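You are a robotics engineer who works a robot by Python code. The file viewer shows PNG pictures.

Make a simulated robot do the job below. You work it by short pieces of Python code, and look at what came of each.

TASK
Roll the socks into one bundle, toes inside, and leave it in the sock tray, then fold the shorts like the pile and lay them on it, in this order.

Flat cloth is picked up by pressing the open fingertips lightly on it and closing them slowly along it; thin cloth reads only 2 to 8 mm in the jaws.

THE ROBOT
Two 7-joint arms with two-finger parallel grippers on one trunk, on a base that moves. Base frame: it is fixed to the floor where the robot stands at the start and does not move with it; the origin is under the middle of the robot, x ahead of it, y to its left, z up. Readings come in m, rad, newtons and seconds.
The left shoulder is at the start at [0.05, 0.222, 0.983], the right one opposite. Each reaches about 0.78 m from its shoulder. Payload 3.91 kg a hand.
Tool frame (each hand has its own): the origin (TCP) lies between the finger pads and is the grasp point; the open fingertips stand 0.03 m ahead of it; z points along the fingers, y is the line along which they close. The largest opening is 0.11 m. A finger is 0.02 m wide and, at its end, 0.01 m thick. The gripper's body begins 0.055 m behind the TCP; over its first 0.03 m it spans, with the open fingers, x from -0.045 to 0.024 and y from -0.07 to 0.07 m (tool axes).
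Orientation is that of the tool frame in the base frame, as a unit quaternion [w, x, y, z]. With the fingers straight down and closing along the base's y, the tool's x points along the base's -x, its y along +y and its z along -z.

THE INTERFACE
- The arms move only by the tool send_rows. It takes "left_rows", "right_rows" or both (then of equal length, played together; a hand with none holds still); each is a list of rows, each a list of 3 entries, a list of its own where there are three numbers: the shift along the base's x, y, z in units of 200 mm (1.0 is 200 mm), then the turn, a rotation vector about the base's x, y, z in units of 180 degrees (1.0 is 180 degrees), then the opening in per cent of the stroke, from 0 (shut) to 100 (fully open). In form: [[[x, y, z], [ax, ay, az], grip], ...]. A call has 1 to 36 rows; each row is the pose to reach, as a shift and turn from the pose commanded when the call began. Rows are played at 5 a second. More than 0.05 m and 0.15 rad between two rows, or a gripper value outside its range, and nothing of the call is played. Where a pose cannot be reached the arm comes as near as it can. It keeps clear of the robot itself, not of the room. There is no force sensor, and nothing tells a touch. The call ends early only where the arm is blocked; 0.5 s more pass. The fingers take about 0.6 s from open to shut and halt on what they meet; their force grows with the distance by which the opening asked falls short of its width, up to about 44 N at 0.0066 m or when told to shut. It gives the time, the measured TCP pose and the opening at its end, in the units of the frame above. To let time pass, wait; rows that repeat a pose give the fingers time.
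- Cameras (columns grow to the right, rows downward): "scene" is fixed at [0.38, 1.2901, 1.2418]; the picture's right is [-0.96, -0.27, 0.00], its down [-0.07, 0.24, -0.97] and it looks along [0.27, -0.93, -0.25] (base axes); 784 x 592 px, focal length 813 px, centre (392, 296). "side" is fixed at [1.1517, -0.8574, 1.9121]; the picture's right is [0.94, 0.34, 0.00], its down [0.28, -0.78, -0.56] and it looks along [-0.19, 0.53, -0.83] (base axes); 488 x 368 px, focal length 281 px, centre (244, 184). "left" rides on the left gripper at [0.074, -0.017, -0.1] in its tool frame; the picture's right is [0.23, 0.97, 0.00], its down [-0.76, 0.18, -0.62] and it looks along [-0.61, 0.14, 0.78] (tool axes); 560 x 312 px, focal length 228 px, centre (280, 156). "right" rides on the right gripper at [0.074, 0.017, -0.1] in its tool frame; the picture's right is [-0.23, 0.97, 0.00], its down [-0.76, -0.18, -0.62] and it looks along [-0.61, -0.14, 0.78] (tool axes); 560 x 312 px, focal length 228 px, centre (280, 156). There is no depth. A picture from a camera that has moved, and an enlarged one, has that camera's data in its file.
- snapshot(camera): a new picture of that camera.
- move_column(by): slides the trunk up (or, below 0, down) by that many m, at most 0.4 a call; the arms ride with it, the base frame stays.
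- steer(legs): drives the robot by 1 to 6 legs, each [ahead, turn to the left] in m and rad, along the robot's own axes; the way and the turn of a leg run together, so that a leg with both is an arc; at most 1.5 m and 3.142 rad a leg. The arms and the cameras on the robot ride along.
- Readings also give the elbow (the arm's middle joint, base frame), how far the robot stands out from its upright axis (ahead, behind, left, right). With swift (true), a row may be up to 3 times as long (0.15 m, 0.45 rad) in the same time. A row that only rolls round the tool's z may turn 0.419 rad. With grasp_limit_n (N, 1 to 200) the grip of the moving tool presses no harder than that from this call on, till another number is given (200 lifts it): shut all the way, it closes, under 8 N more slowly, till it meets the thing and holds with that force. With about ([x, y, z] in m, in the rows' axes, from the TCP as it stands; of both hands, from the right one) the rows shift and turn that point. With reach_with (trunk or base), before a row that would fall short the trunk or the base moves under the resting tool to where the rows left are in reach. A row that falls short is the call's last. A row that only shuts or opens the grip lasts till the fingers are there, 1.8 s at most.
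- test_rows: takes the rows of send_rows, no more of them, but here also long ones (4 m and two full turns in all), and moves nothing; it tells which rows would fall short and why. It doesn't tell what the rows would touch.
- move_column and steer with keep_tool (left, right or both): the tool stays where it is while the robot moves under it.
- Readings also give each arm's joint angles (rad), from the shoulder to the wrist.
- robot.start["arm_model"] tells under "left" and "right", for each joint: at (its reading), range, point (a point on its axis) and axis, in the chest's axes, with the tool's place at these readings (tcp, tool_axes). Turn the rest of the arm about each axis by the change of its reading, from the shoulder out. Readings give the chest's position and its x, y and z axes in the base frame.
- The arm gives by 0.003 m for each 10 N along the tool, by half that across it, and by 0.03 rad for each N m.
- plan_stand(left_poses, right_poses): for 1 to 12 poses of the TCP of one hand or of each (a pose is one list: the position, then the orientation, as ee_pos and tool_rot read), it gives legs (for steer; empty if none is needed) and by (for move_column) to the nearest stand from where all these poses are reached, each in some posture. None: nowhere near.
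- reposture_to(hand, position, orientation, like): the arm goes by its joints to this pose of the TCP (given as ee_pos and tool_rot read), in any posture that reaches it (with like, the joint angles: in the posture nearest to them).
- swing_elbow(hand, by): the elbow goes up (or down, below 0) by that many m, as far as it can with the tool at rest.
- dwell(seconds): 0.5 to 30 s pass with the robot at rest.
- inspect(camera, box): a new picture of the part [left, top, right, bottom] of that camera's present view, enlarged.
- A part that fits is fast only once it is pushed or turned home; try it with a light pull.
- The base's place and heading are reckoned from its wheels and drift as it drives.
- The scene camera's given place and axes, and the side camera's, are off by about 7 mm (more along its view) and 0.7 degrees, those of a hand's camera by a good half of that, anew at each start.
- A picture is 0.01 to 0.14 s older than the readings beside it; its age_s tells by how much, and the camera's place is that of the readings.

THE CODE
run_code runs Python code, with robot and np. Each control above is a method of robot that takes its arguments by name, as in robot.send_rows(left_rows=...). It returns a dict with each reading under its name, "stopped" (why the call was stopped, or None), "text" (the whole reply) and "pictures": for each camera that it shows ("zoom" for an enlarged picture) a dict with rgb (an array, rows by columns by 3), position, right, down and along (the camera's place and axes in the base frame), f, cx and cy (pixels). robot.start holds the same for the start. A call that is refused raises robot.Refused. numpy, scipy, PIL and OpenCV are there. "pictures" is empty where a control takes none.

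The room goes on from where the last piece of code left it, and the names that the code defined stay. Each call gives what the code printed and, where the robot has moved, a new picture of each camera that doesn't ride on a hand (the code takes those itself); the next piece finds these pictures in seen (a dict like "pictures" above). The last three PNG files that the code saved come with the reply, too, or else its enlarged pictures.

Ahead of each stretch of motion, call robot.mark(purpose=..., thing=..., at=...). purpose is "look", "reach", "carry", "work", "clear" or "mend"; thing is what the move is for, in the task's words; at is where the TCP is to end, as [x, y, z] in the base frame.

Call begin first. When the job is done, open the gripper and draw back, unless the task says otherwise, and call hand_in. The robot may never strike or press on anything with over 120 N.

Request:
begin()

```text
The code runs in /workdir/runs/start0.
clock: 0.0
left_ee_pos: [0.3932, 0.3732, 1.0534]
left_tool_rot: [0.0, -0.001, 1.0, 0.001]
left_gripper_width: 0.1105
left_joint angles: [-0.278, 2.265, 0.572, 1.503, 2.234, -1.784, 0.305]
left_elbow: [0.1215, 0.4442, 1.1698]
right_ee_pos: [0.4026, -0.0243, 1.1196]
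right_tool_rot: [0.0, 0.001, 1.0, -0.001]
right_gripper_width: 0.1099
right_joint angles: [2.274, 0.145, -1.494, 1.101, -0.984, 2.011, -2.023]
right_elbow: [0.2741, -0.2469, 1.176]
trunk travel left (down, up): [-0.225, 0.257]
robot x, y, heading: [0.0007, -0.0011, 0.002]
stands out: [0.448, 0.293, 0.514, 0.31]
chest position: [0.0003, 0.0007, 0.9845]
chest axes: [[1.0, 0.0, 0.0], [0.0, 1.0, 0.0], [0.0, 0.0, 1.0]]
at 0 s; pictures: scene, side
```

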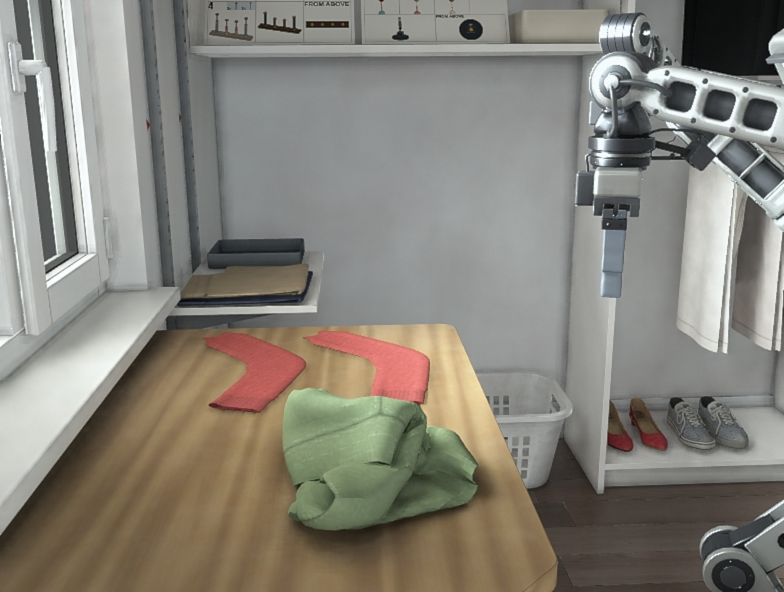

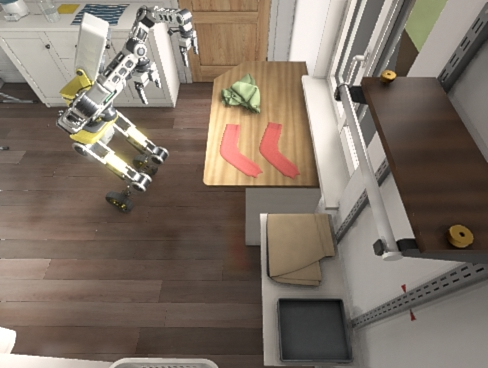

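```python
print(robot.start.keys())
print(robot.start['arm_model'])
from PIL import Image
def save(p,name,scale=1):
    im=Image.fromarray(np.asarray(p['rgb']).astype(np.uint8))
    if scale!=1: im=im.resize((int(im.width*scale),int(im.height*scale)),Image.LANCZOS)
    im.save(name)
r=robot.inspect(camera='side',box=[190,50,350,200]); save(r['pictures']['zoom'],'z1.png'); print(r['text'])
r=robot.inspect(camera='side',box=[230,190,390,368]); save(r['pictures']['zoom'],'z2.png')
r=robot.inspect(camera='scene',box=[160,220,340,330]); save(r['pictures']['zoom'],'z3.png')
print({k:v for k,v in r['pictures']['zoom'].items() if k!='rgb'})
```

```text
dict_keys(['stopped', 'text', 'clock', 'left_ee_pos', 'left_tool_rot', 'left_gripper_width', 'left_joint angles', 'left_elbow', 'right_ee_pos', 'right_tool_rot', 'right_gripper_width', 'right_joint angles', 'right_elbow', 'trunk travel left (down, up)', 'robot x, y, heading', 'stands out', 'chest position', 'chest axes', 'pictures', 'arm_model'])
{'left': {'at': [-0.27821, 2.26509, 0.57282, 1.50273, 2.23402, -1.7832, 0.30631], 'range': [[-1.15192, 2.96706], [-0.40143, 2.56563], [-2.56563, 2.56563], [0.03491, 2.51327], [-2.86234, 2.86234], [-2.00713, 2.00713], [-3.00197, 3.00197]], 'point': [[0.05, 0.1578, 0.0], [0.05, 0.2222, 0.0], [0.0657, 0.2909, 0.0549], [0.1208, 0.444, 0.1865], [0.2089, 0.4327, 0.218], [0.3915, 0.3752, 0.2593], [0.3915, 0.3752, 0.2043]], 'axis': [[0.0, -1.0, 0.0], [0.9615, 0.0, -0.2747], [-0.1757, -0.7685, -0.6153], [0.3438, 0.5377, -0.7698], [-0.9323, 0.2938, -0.2111], [-0.3004, -0.9538, -0.0006], [-0.0005, -0.0005, 1.0]], 'slides': [False, False, False, False, False, False, False], 'tcp': [0.3916, 0.3753, 0.0693], 'tool_axes': [[-1.0, -0.0012, -0.0005], [-0.0012, 1.0, 0.0005], [0.0005, 0.0005, -1.0]]}, 'right':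 {'at': [2.27399, 0.14556, -1.49383, 1.1006, -0.98349, 2.00992, -2.02371], 'range': [[-1.15192, 2.96706], [-0.40143, 2.56563], [-2.56563, 2.56563], [0.03491, 2.51327], [-2.86234, 2.86234], [-2.00713, 2.00713], [-3.00197, 3.00197]], 'point': [[0.05, -0.1578, 0.0], [0.05, -0.2222, 0.0], [0.1174, -0.2352, 0.0571], [0.2758, -0.2457, 0.1934], [0.3252, -0.1822, 0.2427], [0.4028, -0.0229, 0.326], [0.4028, -0.0228, 0.271]], 'axis': [[0.0, -1.0, 0.0], [0.6466, 0.0, -0.7628], [0.7547, -0.145, 0.6398], [-0.6532, -0.0761, 0.7533], [0.396, 0.8137, 0.4255], [-0.8992, 0.4376, 0.0], [0.0002, 0.0004, -1.0]], 'slides': [False, False, False, False, False, False, False], 'tcp': [0.4028, -0.0228, 0.136], 'tool_axes': [[-1.0, 0.0, -0.0002], [0.0, 1.0, 0.0004], [0.0002, 0.0004, -1.0]]}}
2.45 times; it has an f, cx and cy of its own
{'position': array([0.38  , 1.2901, 1.2418]), 'right': array([-0.9616, -0.2743,  0.    ]), 'down': array([-0.0681,  0.2387, -0.9687]), 'along': array([ 0.2657, -0.9315, -0.2482]), 'f': 3542.2, 'cx': 1010.5, 'cy': 387.5, 'age_s': 0.093}
at 0 s; pictures: z1.png, z2.png, z3.png
```

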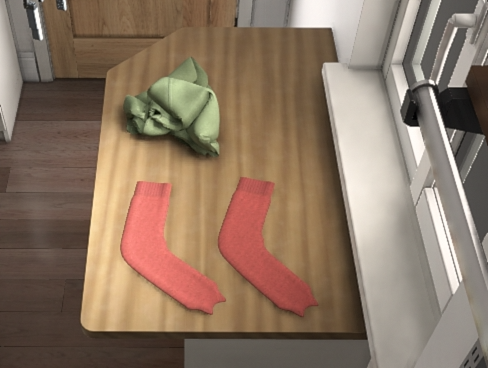

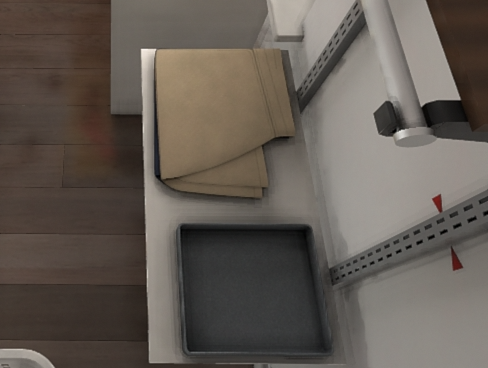

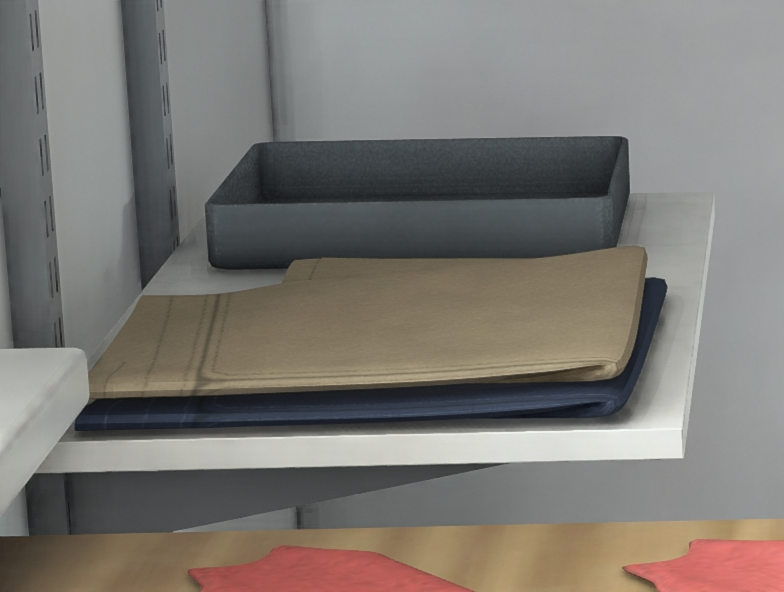

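```python
def zoom(cam,box,name,scale=1):
    r=robot.inspect(camera=cam,box=box); p=r['pictures']['zoom']; save(p,name,scale); return p
zp=zoom('side',[255,205,345,290],'z1.png',2)
zs=zoom('side',[215,65,275,120],'z2.png',2)
zc=zoom('scene',[270,370,490,540],'z3.png',1.3)
```

```text
at 0 s; pictures: z1.png, z2.png, z3.png
```

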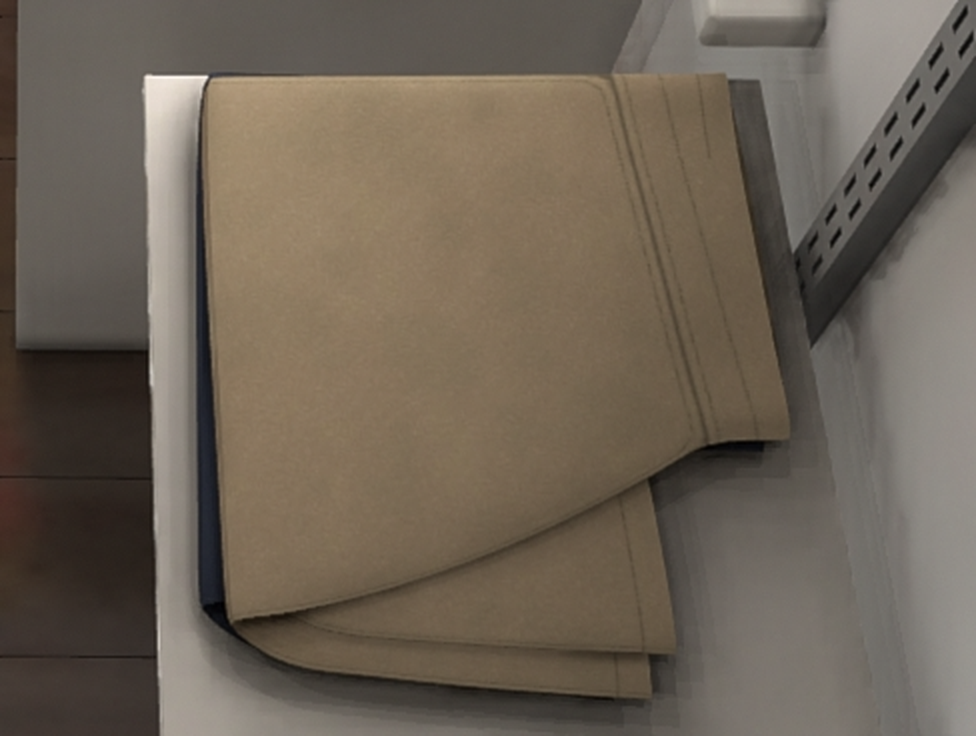

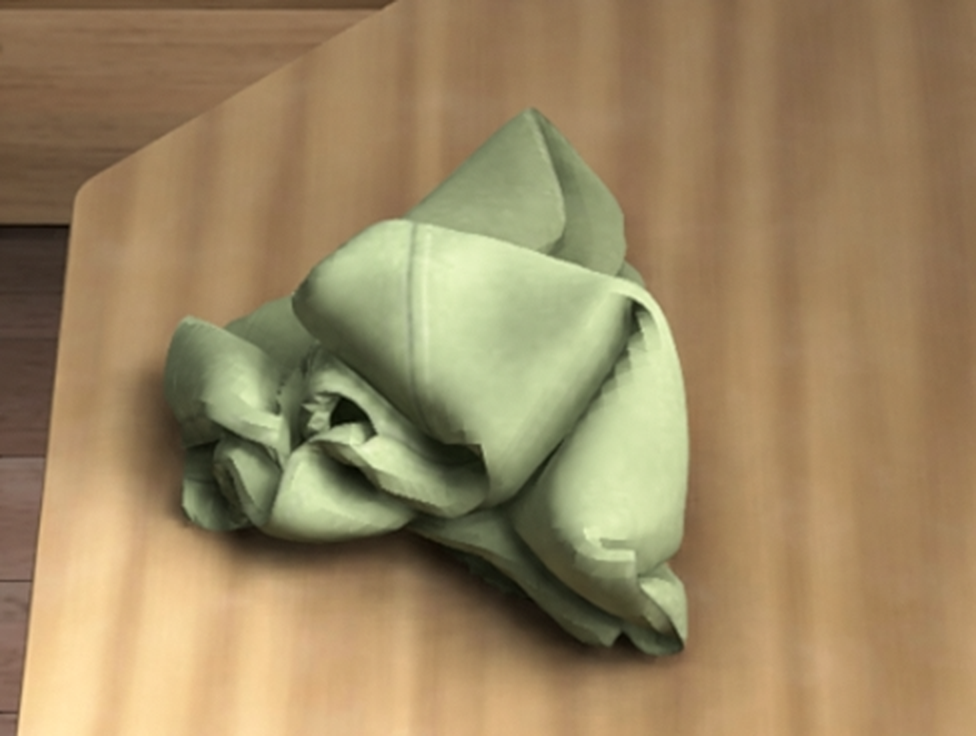

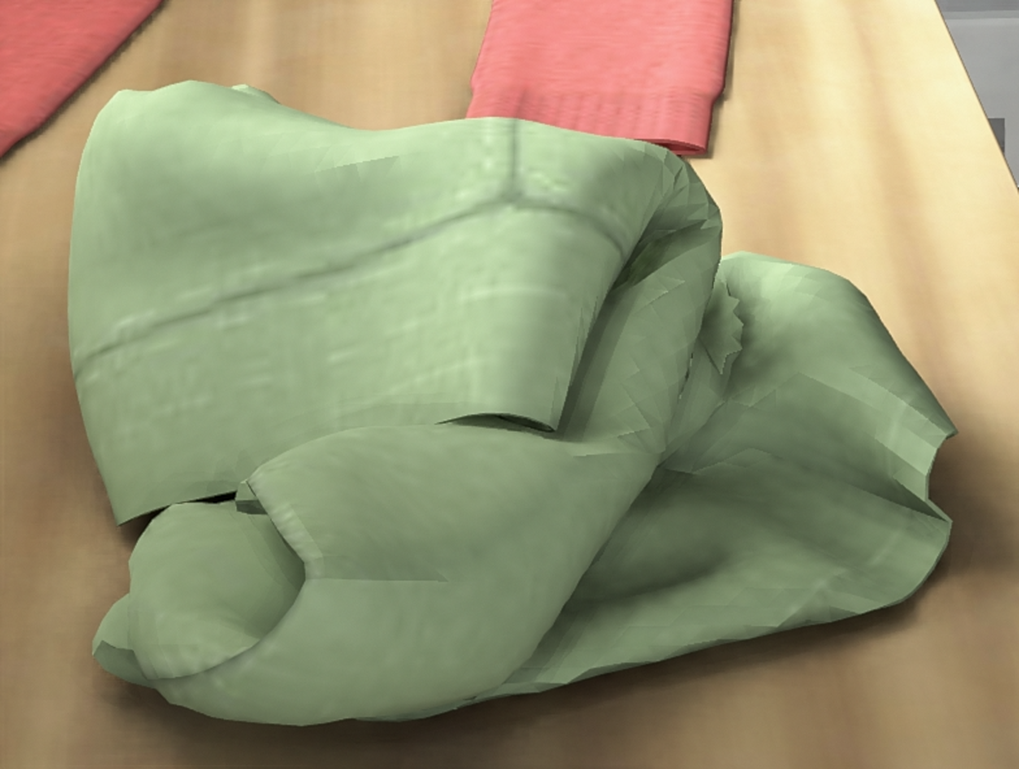

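```python
def snap(cam,name=None,scale=1):
    r=robot.snapshot(camera=cam); p=r['pictures'][cam]
    if name: save(p,name,scale)
    return p
pl=snap('left','l.png',2); pr=snap('right','r.png',2)
zk=zoom('side',[210,115,310,190],'z1.png',2)
print({k:v for k,v in pl.items() if k!='rgb'})
```

```text
{'position': array([0.3174, 0.3574, 1.1524]), 'right': array([-2.295e-01,  9.733e-01, -9.000e-04]), 'down': array([0.7612, 0.1801, 0.623 ]), 'along': array([ 0.6065,  0.1423, -0.7822]), 'f': 228.5, 'cx': 280.0, 'cy': 156.0, 'age_s': 0.039}
at 0 s; pictures: l.png, r.png, z1.png
```

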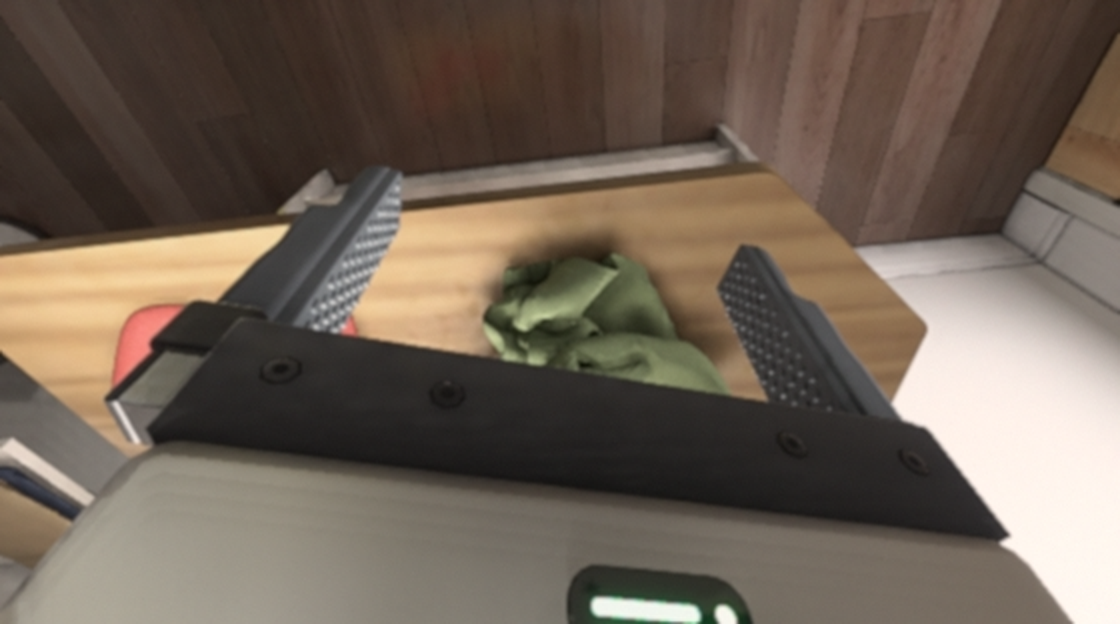

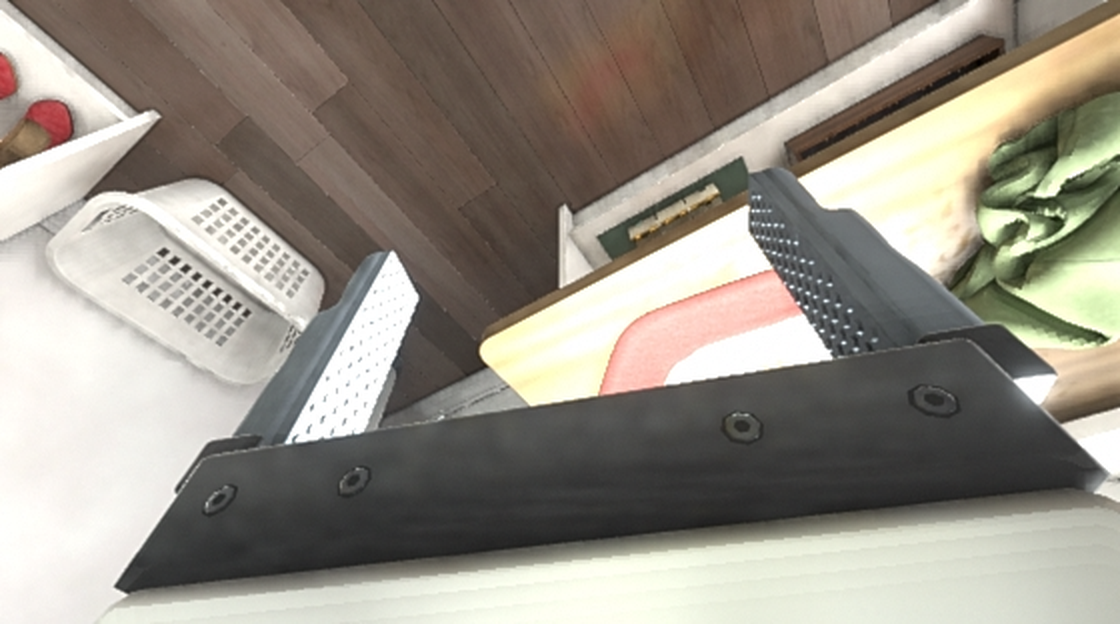

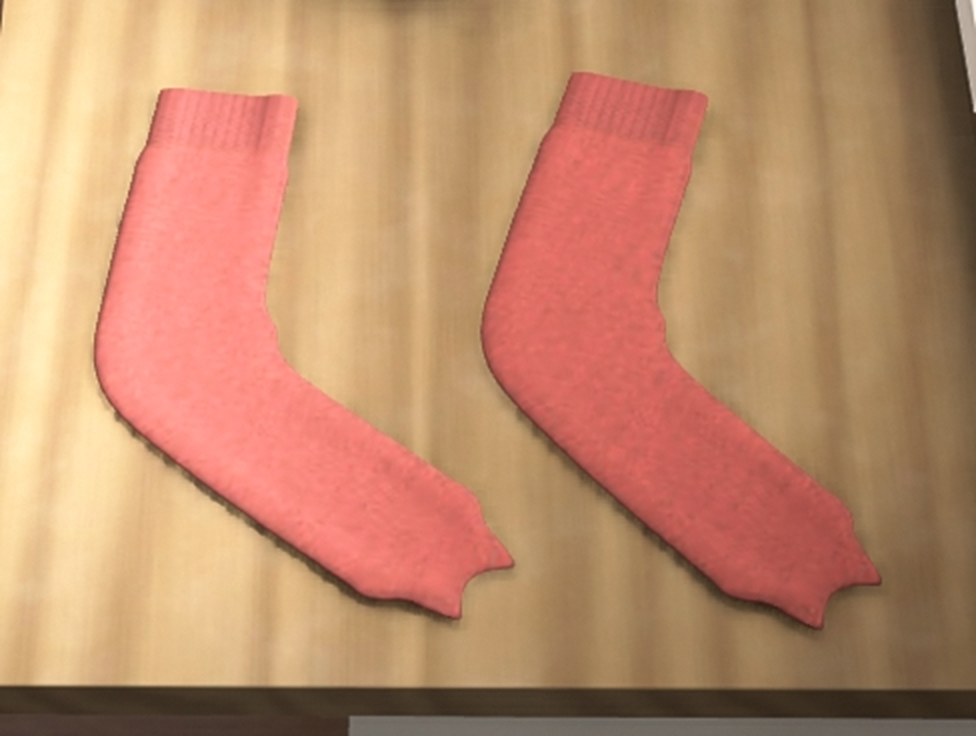

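```python
import cv2
from scipy.spatial.transform import Rotation as R
def ray(p,u,v):
    d=np.array(p['along'])+np.array(p['right'])*(u-p['cx'])/p['f']+np.array(p['down'])*(v-p['cy'])/p['f']
    return np.array(p['position']),d/np.linalg.norm(d)
def onz(p,u,v,z):
    o,d=ray(p,u,v); return o+d*(z-o[2])/d[2]
def tri(*obs):
    A=np.zeros((3,3));b=np.zeros(3);rs=[]
    for p,u,v in obs:
        o,d=ray(p,u,v);M=np.eye(3)-np.outer(d,d);A+=M;b+=M@o;rs.append((o,M))
    X=np.linalg.solve(A,b)
    return X.round(4),[round(float(np.linalg.norm(M@(X-o))),4) for o,M in rs]
def proj(p,X):
    d=np.asarray(X,float)-np.array(p['position'])
    z=d@np.array(p['along'])
    return np.stack([p['cx']+p['f']*(d@np.array(p['right']))/z,p['cy']+p['f']*(d@np.array(p['down']))/z],-1)
S0=robot.start['pictures']['scene'];D0=robot.start['pictures']['side']
zk2=zoom('scene',[190,310,450,430],'z2.png',1.3)
zt=zoom('scene',[0,280,600,592],'z3.png',1.3)
print(zk2['rgb'].shape,zk['rgb'].shape,zt['rgb'].shape)
print({k:v for k,v in D0.items() if k!='rgb'})
```

```text
(592, 784, 3) (368, 488, 3) (592, 784, 3)
{'position': array([ 1.1517, -0.8574,  1.9121]), 'right': array([0.9399, 0.3415, 0.    ]), 'down': array([ 0.2833, -0.7796, -0.5586]), 'along': array([-0.1908,  0.525 , -0.8294]), 'f': 281.2, 'cx': 244.0, 'cy': 184.0, 'age_s': 0.08}
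at 0 s; pictures: z2.png, z3.png
```

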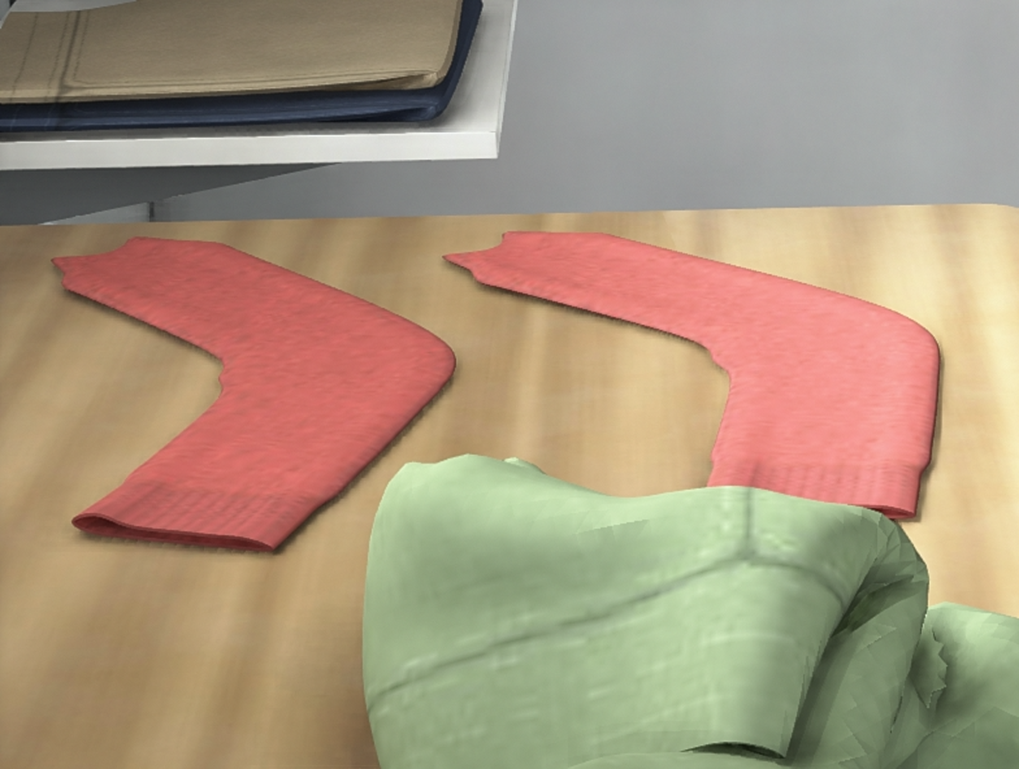

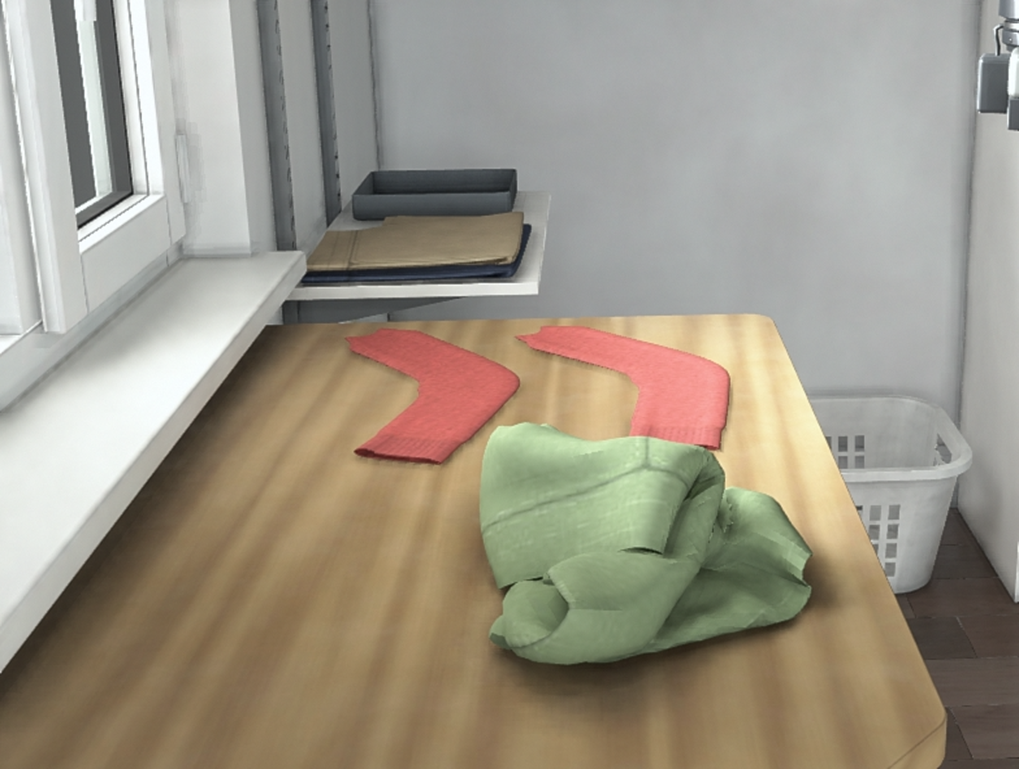

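```python
k=1.3
pairs={'far toe1':((880,581),(52,260)),'far cuff in':((708,96),(73,522)),'far cuff out':((575,73),(275,550)),'near toe1':((513,565),(443,257)),'near cuff out':((162,90),(915,517)),'near toe2':((459,617),(506,234)),'far toe2':((821,628),(131,239))}
for n,(a,b) in pairs.items():
    print(n,tri((zk,a[0]/2,a[1]/2),(zk2,b[0]/k,b[1]/k)))
print('shelf corner',tri((zp,146/2,76/2),(zk2,497/k,132/k)))
zq=zoom('scene',[160,220,340,330],'z3.png')
zr=zoom('side',[230,190,390,368],'z2.png')
for n,(a,b) in {'tray near front':((178,224),(611,197)),'tray near back':((311,224),(207,204)),'tray far front':((184,355),(628,137)),'tray far back':((332,354),(256,143)),'shelf far front':((149,362),(714,194)),'pile fold far':((161,179),(646,247)),'pile fold near':((156,50),(622,363)),'waist far':((294,136),(141,295)),'hem far':((262,197),(290,261))}.items():
    print(n,tri((zr,*a),(zq,*b)))
```

```text
far toe1 (array([ 1.1256, -0.0056,  0.7913]), [0.0096, 0.0096])
far cuff in (array([0.9526, 0.2948, 0.7933]), [0.0091, 0.0091])
far cuff out (array([0.8733, 0.2914, 0.7891]), [0.0101, 0.0101])
near toe1 (array([ 0.9477, -0.0572,  0.7908]), [0.0102, 0.0102])
near cuff out (array([0.6525, 0.201 , 0.7889]), [0.0098, 0.0098])
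near toe2 (array([ 0.9317, -0.0975,  0.7916]), [0.0108, 0.0108])
far toe2 (array([ 1.1045, -0.0442,  0.792 ]), [0.01, 0.01])
shelf corner (array([ 1.0072, -0.2784,  0.7908]), [0.012, 0.012])
tray near front (array([ 1.1788, -0.6081,  0.8348]), [0.0127, 0.0127])
tray near back (array([ 1.3987, -0.5298,  0.8359]), [0.0118, 0.0118])
tray far front (array([ 1.2417, -0.7917,  0.8352]), [0.0126, 0.0126])
tray far back (array([ 1.4608, -0.7115,  0.8362]), [0.0107, 0.0107])
shelf far front (array([ 1.1944, -0.8176,  0.795 ]), [0.0132, 0.0132])
pile fold far (array([ 1.1288, -0.5393,  0.8215]), [0.0117, 0.0117])
pile fold near (array([ 1.0405, -0.2855,  0.8205]), [0.0113, 0.0113])
waist far (array([ 1.3502, -0.3718,  0.8181]), [0.0081, 0.0081])
hem far (array([ 1.3216, -0.5004,  0.8097]), [0.0024, 0.0024])
at 0 s; pictures: z3.png, z2.png
```

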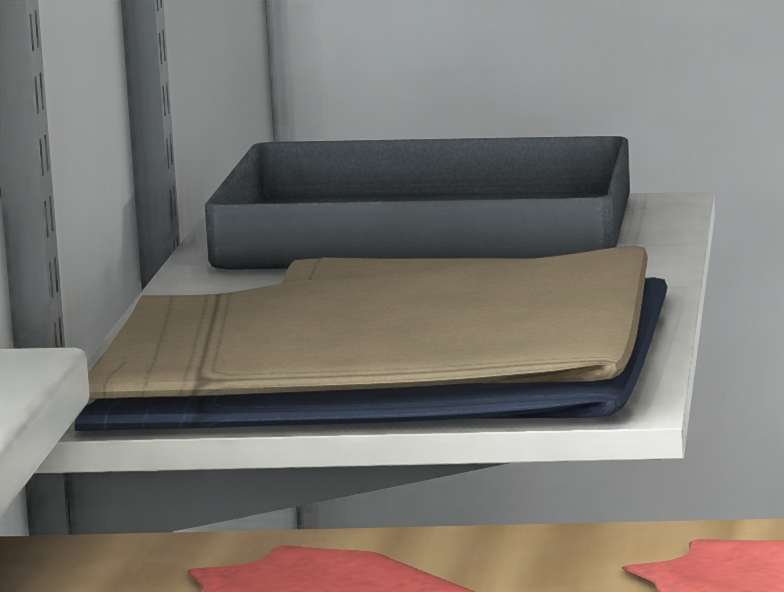

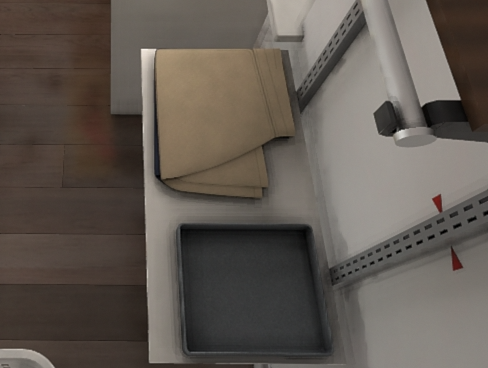

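```python
from PIL import ImageDraw
TH=np.radians(20.0)
def toW(u,v,z=None):
    x=u*np.cos(TH)-v*np.sin(TH); y=u*np.sin(TH)+v*np.cos(TH)
    return np.array([x,y]) if z is None else np.array([x,y,z])
def toR(P):
    P=np.asarray(P,float); o=P.copy()
    o[...,0]=P[...,0]*np.cos(TH)+P[...,1]*np.sin(TH); o[...,1]=-P[...,0]*np.sin(TH)+P[...,1]*np.cos(TH); return o
def ortho(p,u0,u1,v0,v1,z,name=None,ppm=1000,grid=0.05,pts=()):
    # picture: right = +u, up = +v
    us=np.arange(u0,u1,1/ppm); vs=np.arange(v1,v0,-1/ppm)
    U,V=np.meshgrid(us,vs)
    X=np.stack([U*np.cos(TH)-V*np.sin(TH),U*np.sin(TH)+V*np.cos(TH),np.full_like(U,z)],-1)
    q=proj(p,X).astype(np.float32)-0.5
    im=cv2.remap(np.asarray(p['rgb']).astype(np.uint8),q[...,0],q[...,1],cv2.INTER_CUBIC)
    I=Image.fromarray(im); d=ImageDraw.Draw(I,'RGBA')
    if grid:
        for u in np.arange(np.ceil(u0/grid)*grid,u1,grid):
            d.line([((u-u0)*ppm,0),((u-u0)*ppm,I.height)],fill=(0,0,255,50)); d.text(((u-u0)*ppm+2,2),'%.2f'%u,fill=(255,255,0,255))
        for v in np.arange(np.ceil(v0/grid)*grid,v1,grid):
            d.line([(0,(v1-v)*ppm),(I.width,(v1-v)*ppm)],fill=(0,0,255,50)); d.text((2,(v1-v)*ppm+2),'%.2f'%v,fill=(255,255,0,255))
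    for (u,v) in pts:
        x,y=(u-u0)*ppm,(v1-v)*ppm; d.ellipse([x-3,y-3,x+3,y+3],fill=(0,255,255,255))
    if name: I.save(name)
    return im
zb=zoom('side',[130,40,400,368],'tmp.png')
ortho(zb,0.45,1.35,-1.25,0.6,0.79,'o1.png',ppm=600,grid=0.1)
for h in ['left','right']:
    P=np.array(robot.start[h+'_ee_pos'])
    print(h,proj(S0,P+[0,0.055,-0.03]),proj(S0,P+[0,-0.055,-0.03]),proj(D0,P+[0,0.055,-0.03]),proj(D0,P+[0,-0.055,-0.03]))
za=zoom('side',[120,15,210,110],'z2.png',2)
ze=zoom('scene',[560,190,700,310],'z3.png',1.3)
```

```text
left [603.43609127 300.65883029] [606.4213306  277.98873508] [194.52797888  53.8163336 ] [185.57514967  64.88803815]
right [608.35295684 192.59468988] [610.15008931 184.43978547] [156.72551748  87.06998719] [144.07698956 102.08027791]
at 0 s; pictures: o1.png, z2.png, z3.png
```

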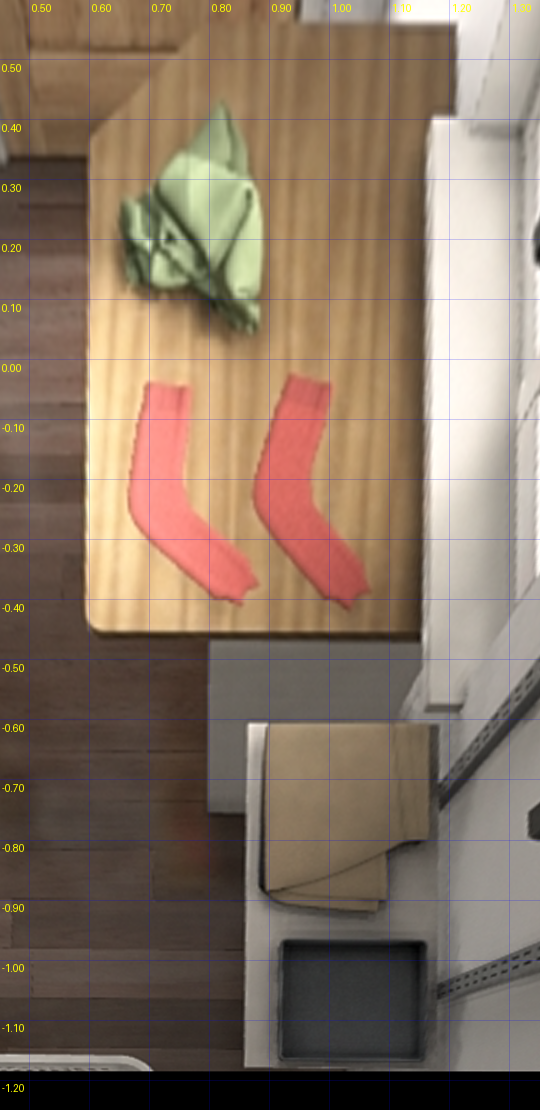

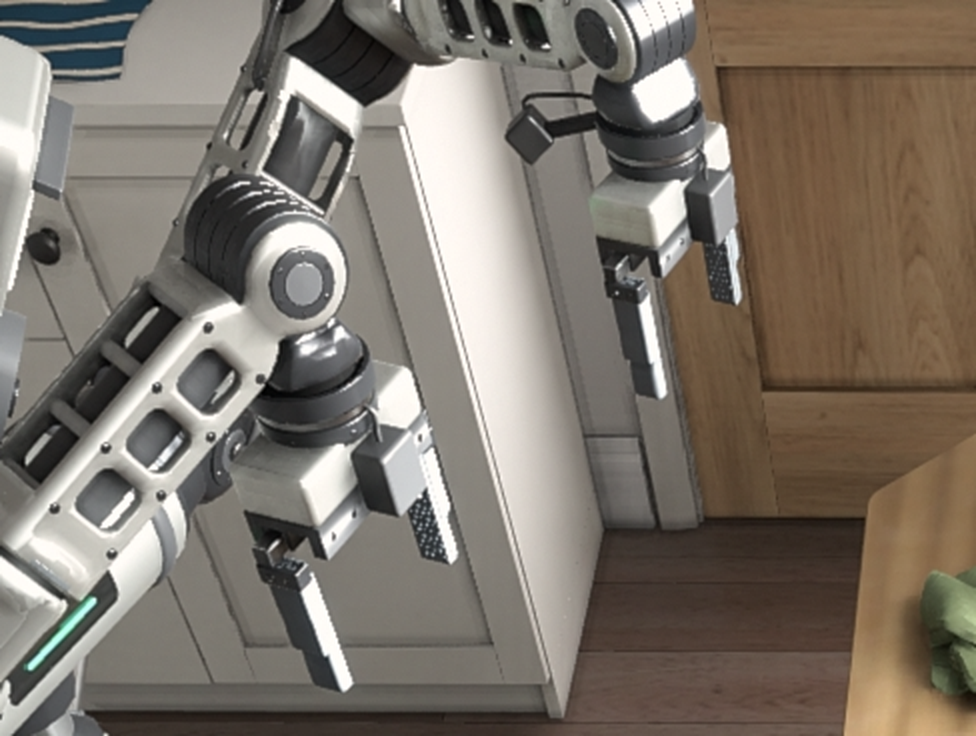

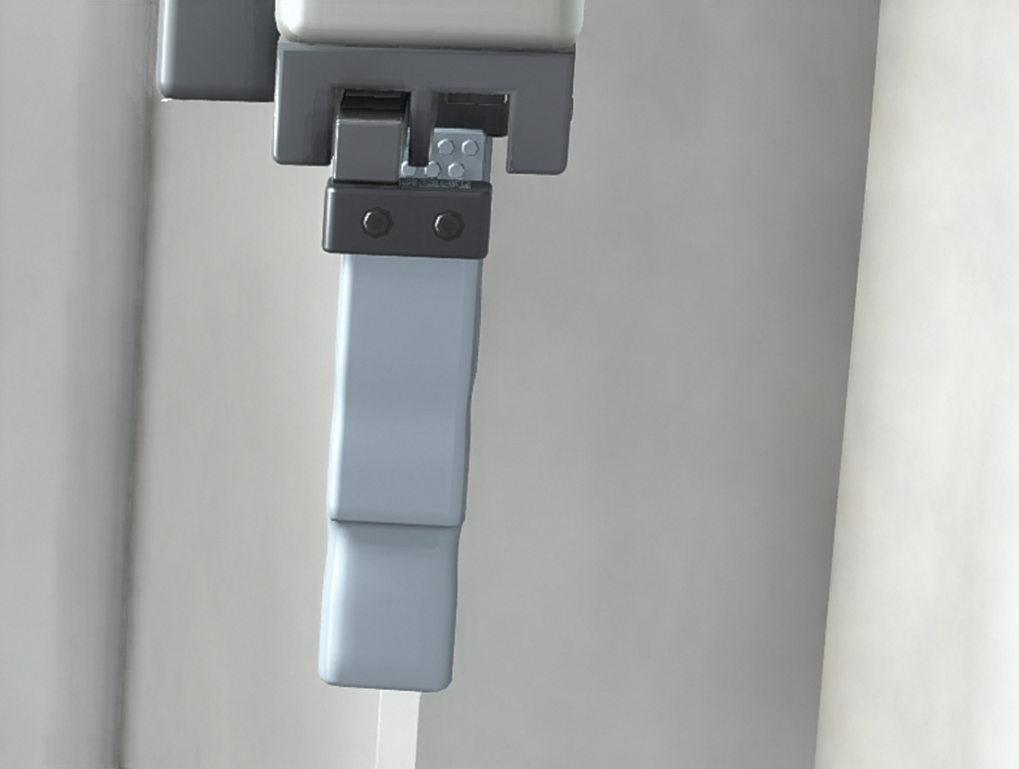

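```python
za1=zoom('side',[125,70,185,115],'z1.png',2)
za2=zoom('side',[160,35,220,80],'z2.png',2)
for h,z in [('right',za1),('left',za2)]:
    P=np.array(robot.start[h+'_ee_pos'])
    print(h,[ (2*proj(z,P+[dx,dy,-0.03])).round(0) for dx,dy in [(-.01,-.065),(.01,-.065),(.01,-.055),(-.01,.055),(.01,.055),(.01,.065)]])
P=np.array(robot.start['left_ee_pos']); print([1.3*proj(ze,P+[dx,.065,-.03]) for dx in (.01,-.01)])
```

```text
right [array([259., 539.]), array([323., 556.]), array([343., 532.]), array([485., 272.]), array([548., 288.]), array([565., 266.])]
left [array([375., 499.]), array([430., 512.]), array([444., 495.]), array([535., 303.]), array([588., 314.]), array([601., 298.])]
[array([274.27054889, 720.2995053 ]), array([400.55684083, 728.92430379])]
at 0 s; pictures: z1.png, z2.png
```

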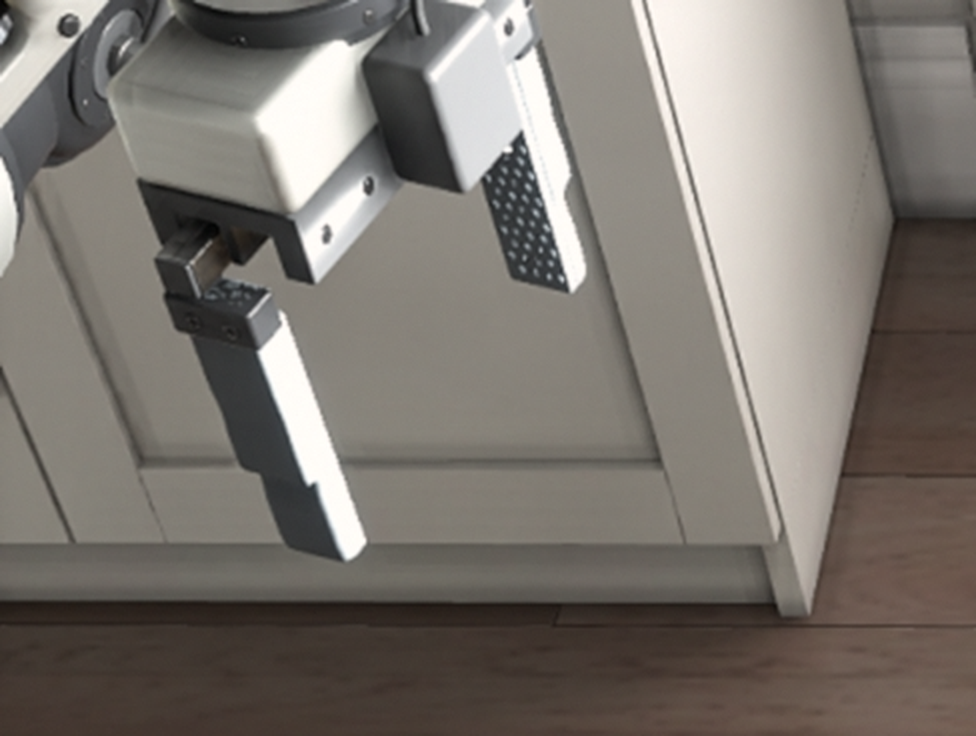

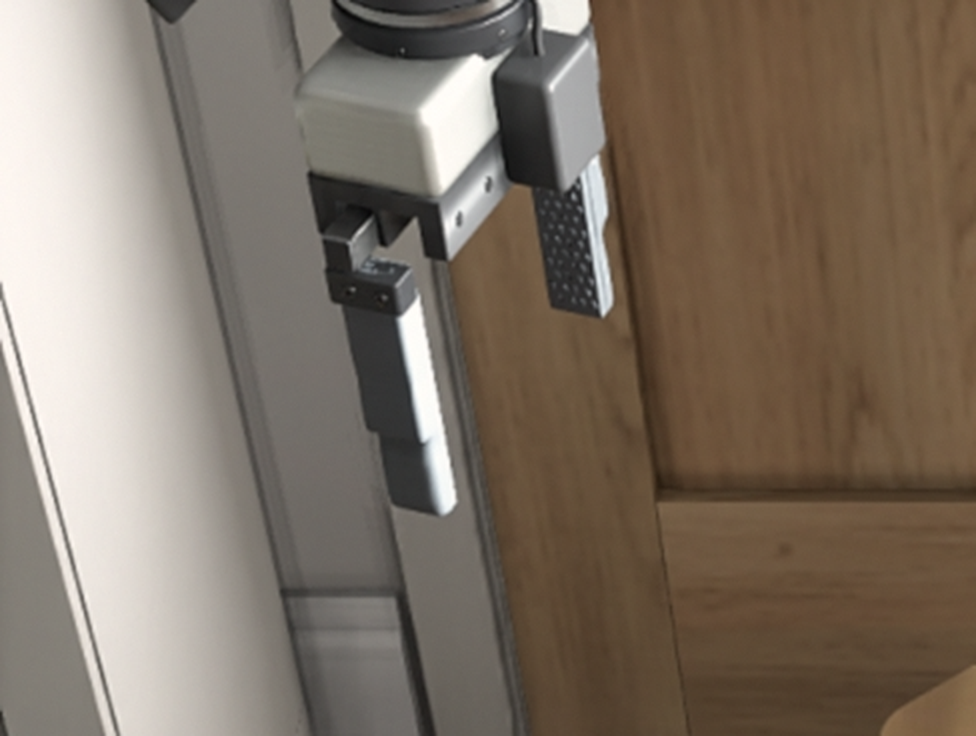

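```python
from scipy.optimize import least_squares
CAM0={'scene':S0,'side':D0}
def nrm(p,u,v): return np.array([(u-p['cx'])/p['f'],(v-p['cy'])/p['f']])
known=[]; ties=[]
PR=np.array(robot.start['right_ee_pos']);PL=np.array(robot.start['left_ee_pos'])
for (dx,dy),(u,v) in zip([(-.01,-.065),(.01,-.065),(-.01,.055),(.01,.055)],[(285,546),(347,562),(511,279),(571,294)]):
    known.append(('side',nrm(za1,u/2,v/2),PR+[dx,dy,-.03],0.002))
for (dx,dy),(u,v) in zip([(-.01,-.065),(.01,-.065),(-.01,.055),(.01,.055)],[(392,505),(443,517),(551,307),(603,319)]):
    known.append(('side',nrm(za2,u/2,v/2),PL+[dx,dy,-.03],0.002))
for dx,(u,v) in zip((.01,-.01),[(318,685),(450,693)]):
    known.append(('scene',nrm(ze,u/1.3,v/1.3),PL+[dx,.065,-.03],0.002))
for n,(a,b) in pairs.items():
    ties.append((nrm(zk,a[0]/2,a[1]/2),nrm(zk2,b[0]/k,b[1]/k),'tab'))
ties.append((nrm(zp,146/2,76/2),nrm(zk2,497/k,132/k),'shelf'))
for n,(a,b) in {'tray near front':((178,224),(611,197)),'tray near back':((311,224),(207,204)),'tray far front':((184,355),(628,137)),'tray far back':((332,354),(256,143))}.items():
    ties.append((nrm(zr,*a),nrm(zq,*b),'tray'))
ties.append((nrm(zr,149,362),nrm(zq,714,194),'shelf'))
def camof(name,x):
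    p=CAM0[name]; M=np.stack([p['right'],p['down'],p['along']],1)
    return np.array(p['position'])+x[:3], R.from_rotvec(x[3:6]).as_matrix()@M
def solveBA():
    X0=[]
    for a,b,g in ties:
        pa=dict(D0,f=1,cx=0,cy=0);pb=dict(S0,f=1,cx=0,cy=0)
        X0.append(tri((pa,*a),(pb,*b))[0])
    def res(x):
        C={'scene':camof('scene',x[:6]),'side':camof('side',x[6:12])}
        r=list(x[:3]/0.006)+list(x[3:6]/0.009)+list(x[6:9]/0.006)+list(x[9:12]/0.009)
        def e(c,n,X,s):
            o,M=C[c]; q=M.T@(X-o); return list((q[:2]-n*q[2])/s)
        for c,n,X,s in known: r+=e(c,n,X,s)
        Xs=x[15:].reshape(-1,3); zz=dict(tab=x[12],shelf=x[13],tray=x[14])
        for (a,b,g),X in zip(ties,Xs):
            r+=e('side',a,X,0.002)+e('scene',b,X,0.002)
            if g in zz: r.append((X[2]-zz[g])/0.002)
        return np.array(r)
    s=least_squares(res,np.r_[np.zeros(12),.79,.79,.83,np.ravel(X0)])
    return s
s=solveBA(); print(s.x[:15].round(4),s.cost); print(s.x[15:].reshape(-1,3).round(3))
cov=np.linalg.inv(s.jac.T@s.jac); print(np.sqrt(np.diag(cov))[:18].round(4))
CORR={'scene':s.x[:6].copy(),'side':s.x[6:12].copy()}
def fix(p,name):
    x=CORR[name]; Rm=R.from_rotvec(x[3:]).as_matrix(); q=dict(p)
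    q['position']=np.array(p['position'])+x[:3]
    for a in ('right','down','along'): q[a]=Rm@np.array(p[a])
    return q
```

```text
[ 1.800e-03  3.700e-03 -5.000e-04  5.600e-03 -3.600e-03  5.600e-03
 -1.400e-03 -1.400e-03  7.000e-04 -2.600e-03  5.900e-03 -1.500e-03
  7.844e-01  7.831e-01  8.240e-01] 3.7619386901871827
[[ 1.127e+00  1.000e-03  7.840e-01]
 [ 9.530e-01  3.020e-01  7.860e-01]
 [ 8.740e-01  2.970e-01  7.840e-01]
 [ 9.490e-01 -5.200e-02  7.840e-01]
 [ 6.530e-01  2.040e-01  7.840e-01]
 [ 9.330e-01 -9.300e-02  7.840e-01]
 [ 1.106e+00 -3.800e-02  7.840e-01]
 [ 1.010e+00 -2.740e-01  7.830e-01]
 [ 1.183e+00 -6.050e-01  8.240e-01]
 [ 1.404e+00 -5.260e-01  8.240e-01]
 [ 1.247e+00 -7.910e-01  8.240e-01]
 [ 1.468e+00 -7.090e-01  8.240e-01]
 [ 1.199e+00 -8.170e-01  7.830e-01]]
[0.003  0.0051 0.0033 0.0035 0.0048 0.003  0.0052 0.0036 0.0047 0.0028
 0.0045 0.0027 0.0028 0.0045 0.0051 0.0031 0.0044 0.0033]
at 0 s; pictures: none, as the robot has not moved
```

```python
def zoom(cam,box,name=None,scale=1):
    r=robot.inspect(camera=cam,box=box); p=r['pictures']['zoom']
    if name: save(p,name,scale)
    return fix(p,cam) if cam in CORR else p
zsock=zoom('side',[205,115,310,192])
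ortho(zsock,0.58,1.12,-0.48,0.03,0.785,'o1.png',ppm=1800)
zpile=zoom('side',[255,205,345,290])
ortho(zpile,0.84,1.22,-0.96,-0.56,0.81,'o2.png',ppm=2000)
zsc=zoom('scene',[190,310,450,430])
ortho(zsc,0.58,1.12,-0.48,0.03,0.785,'o3.png',ppm=1800)
```

```text
at 0 s; pictures: o1.png, o2.png, o3.png
```

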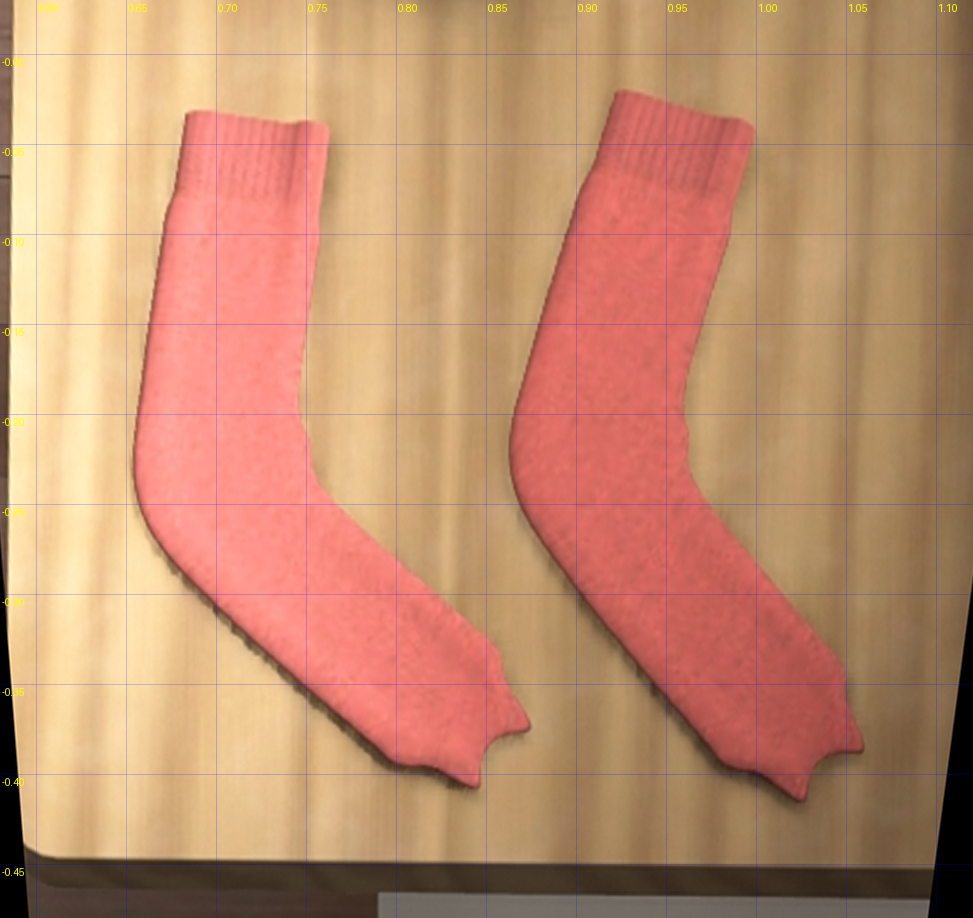

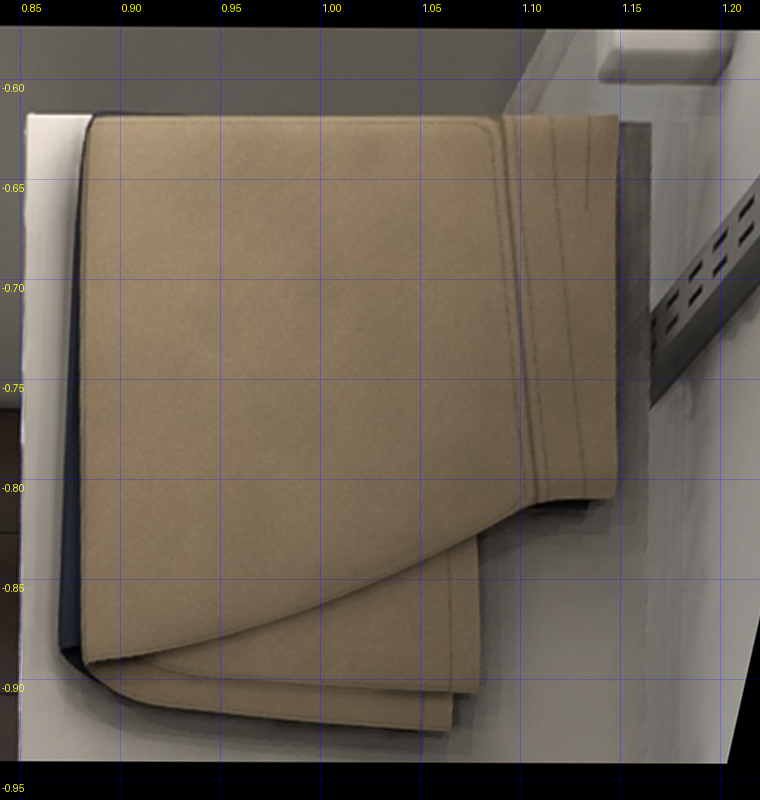

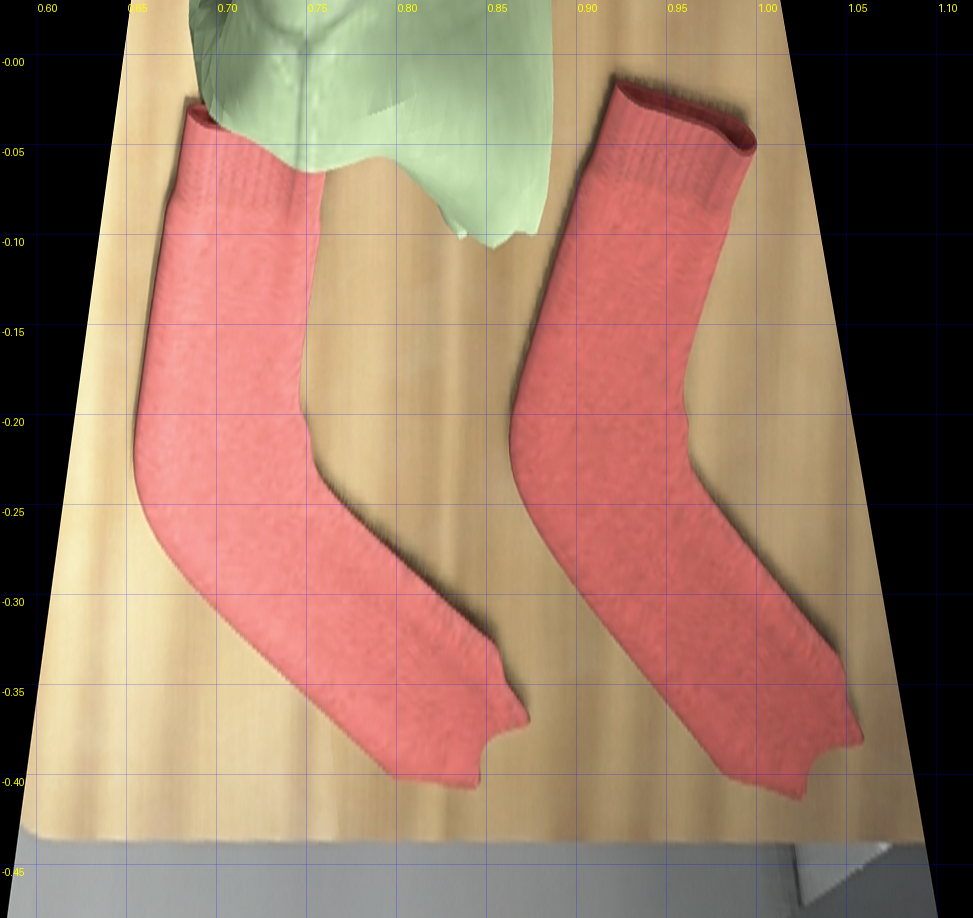

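```python
zl=zoom('side',[40,80,200,220],'z1.png',2)
zm=zoom('scene',[560,400,784,592],'z2.png',1)
zu=zoom('right',[220,0,560,190],'z3.png',2)
```

```text
at 0 s; pictures: z1.png, z2.png, z3.png
```

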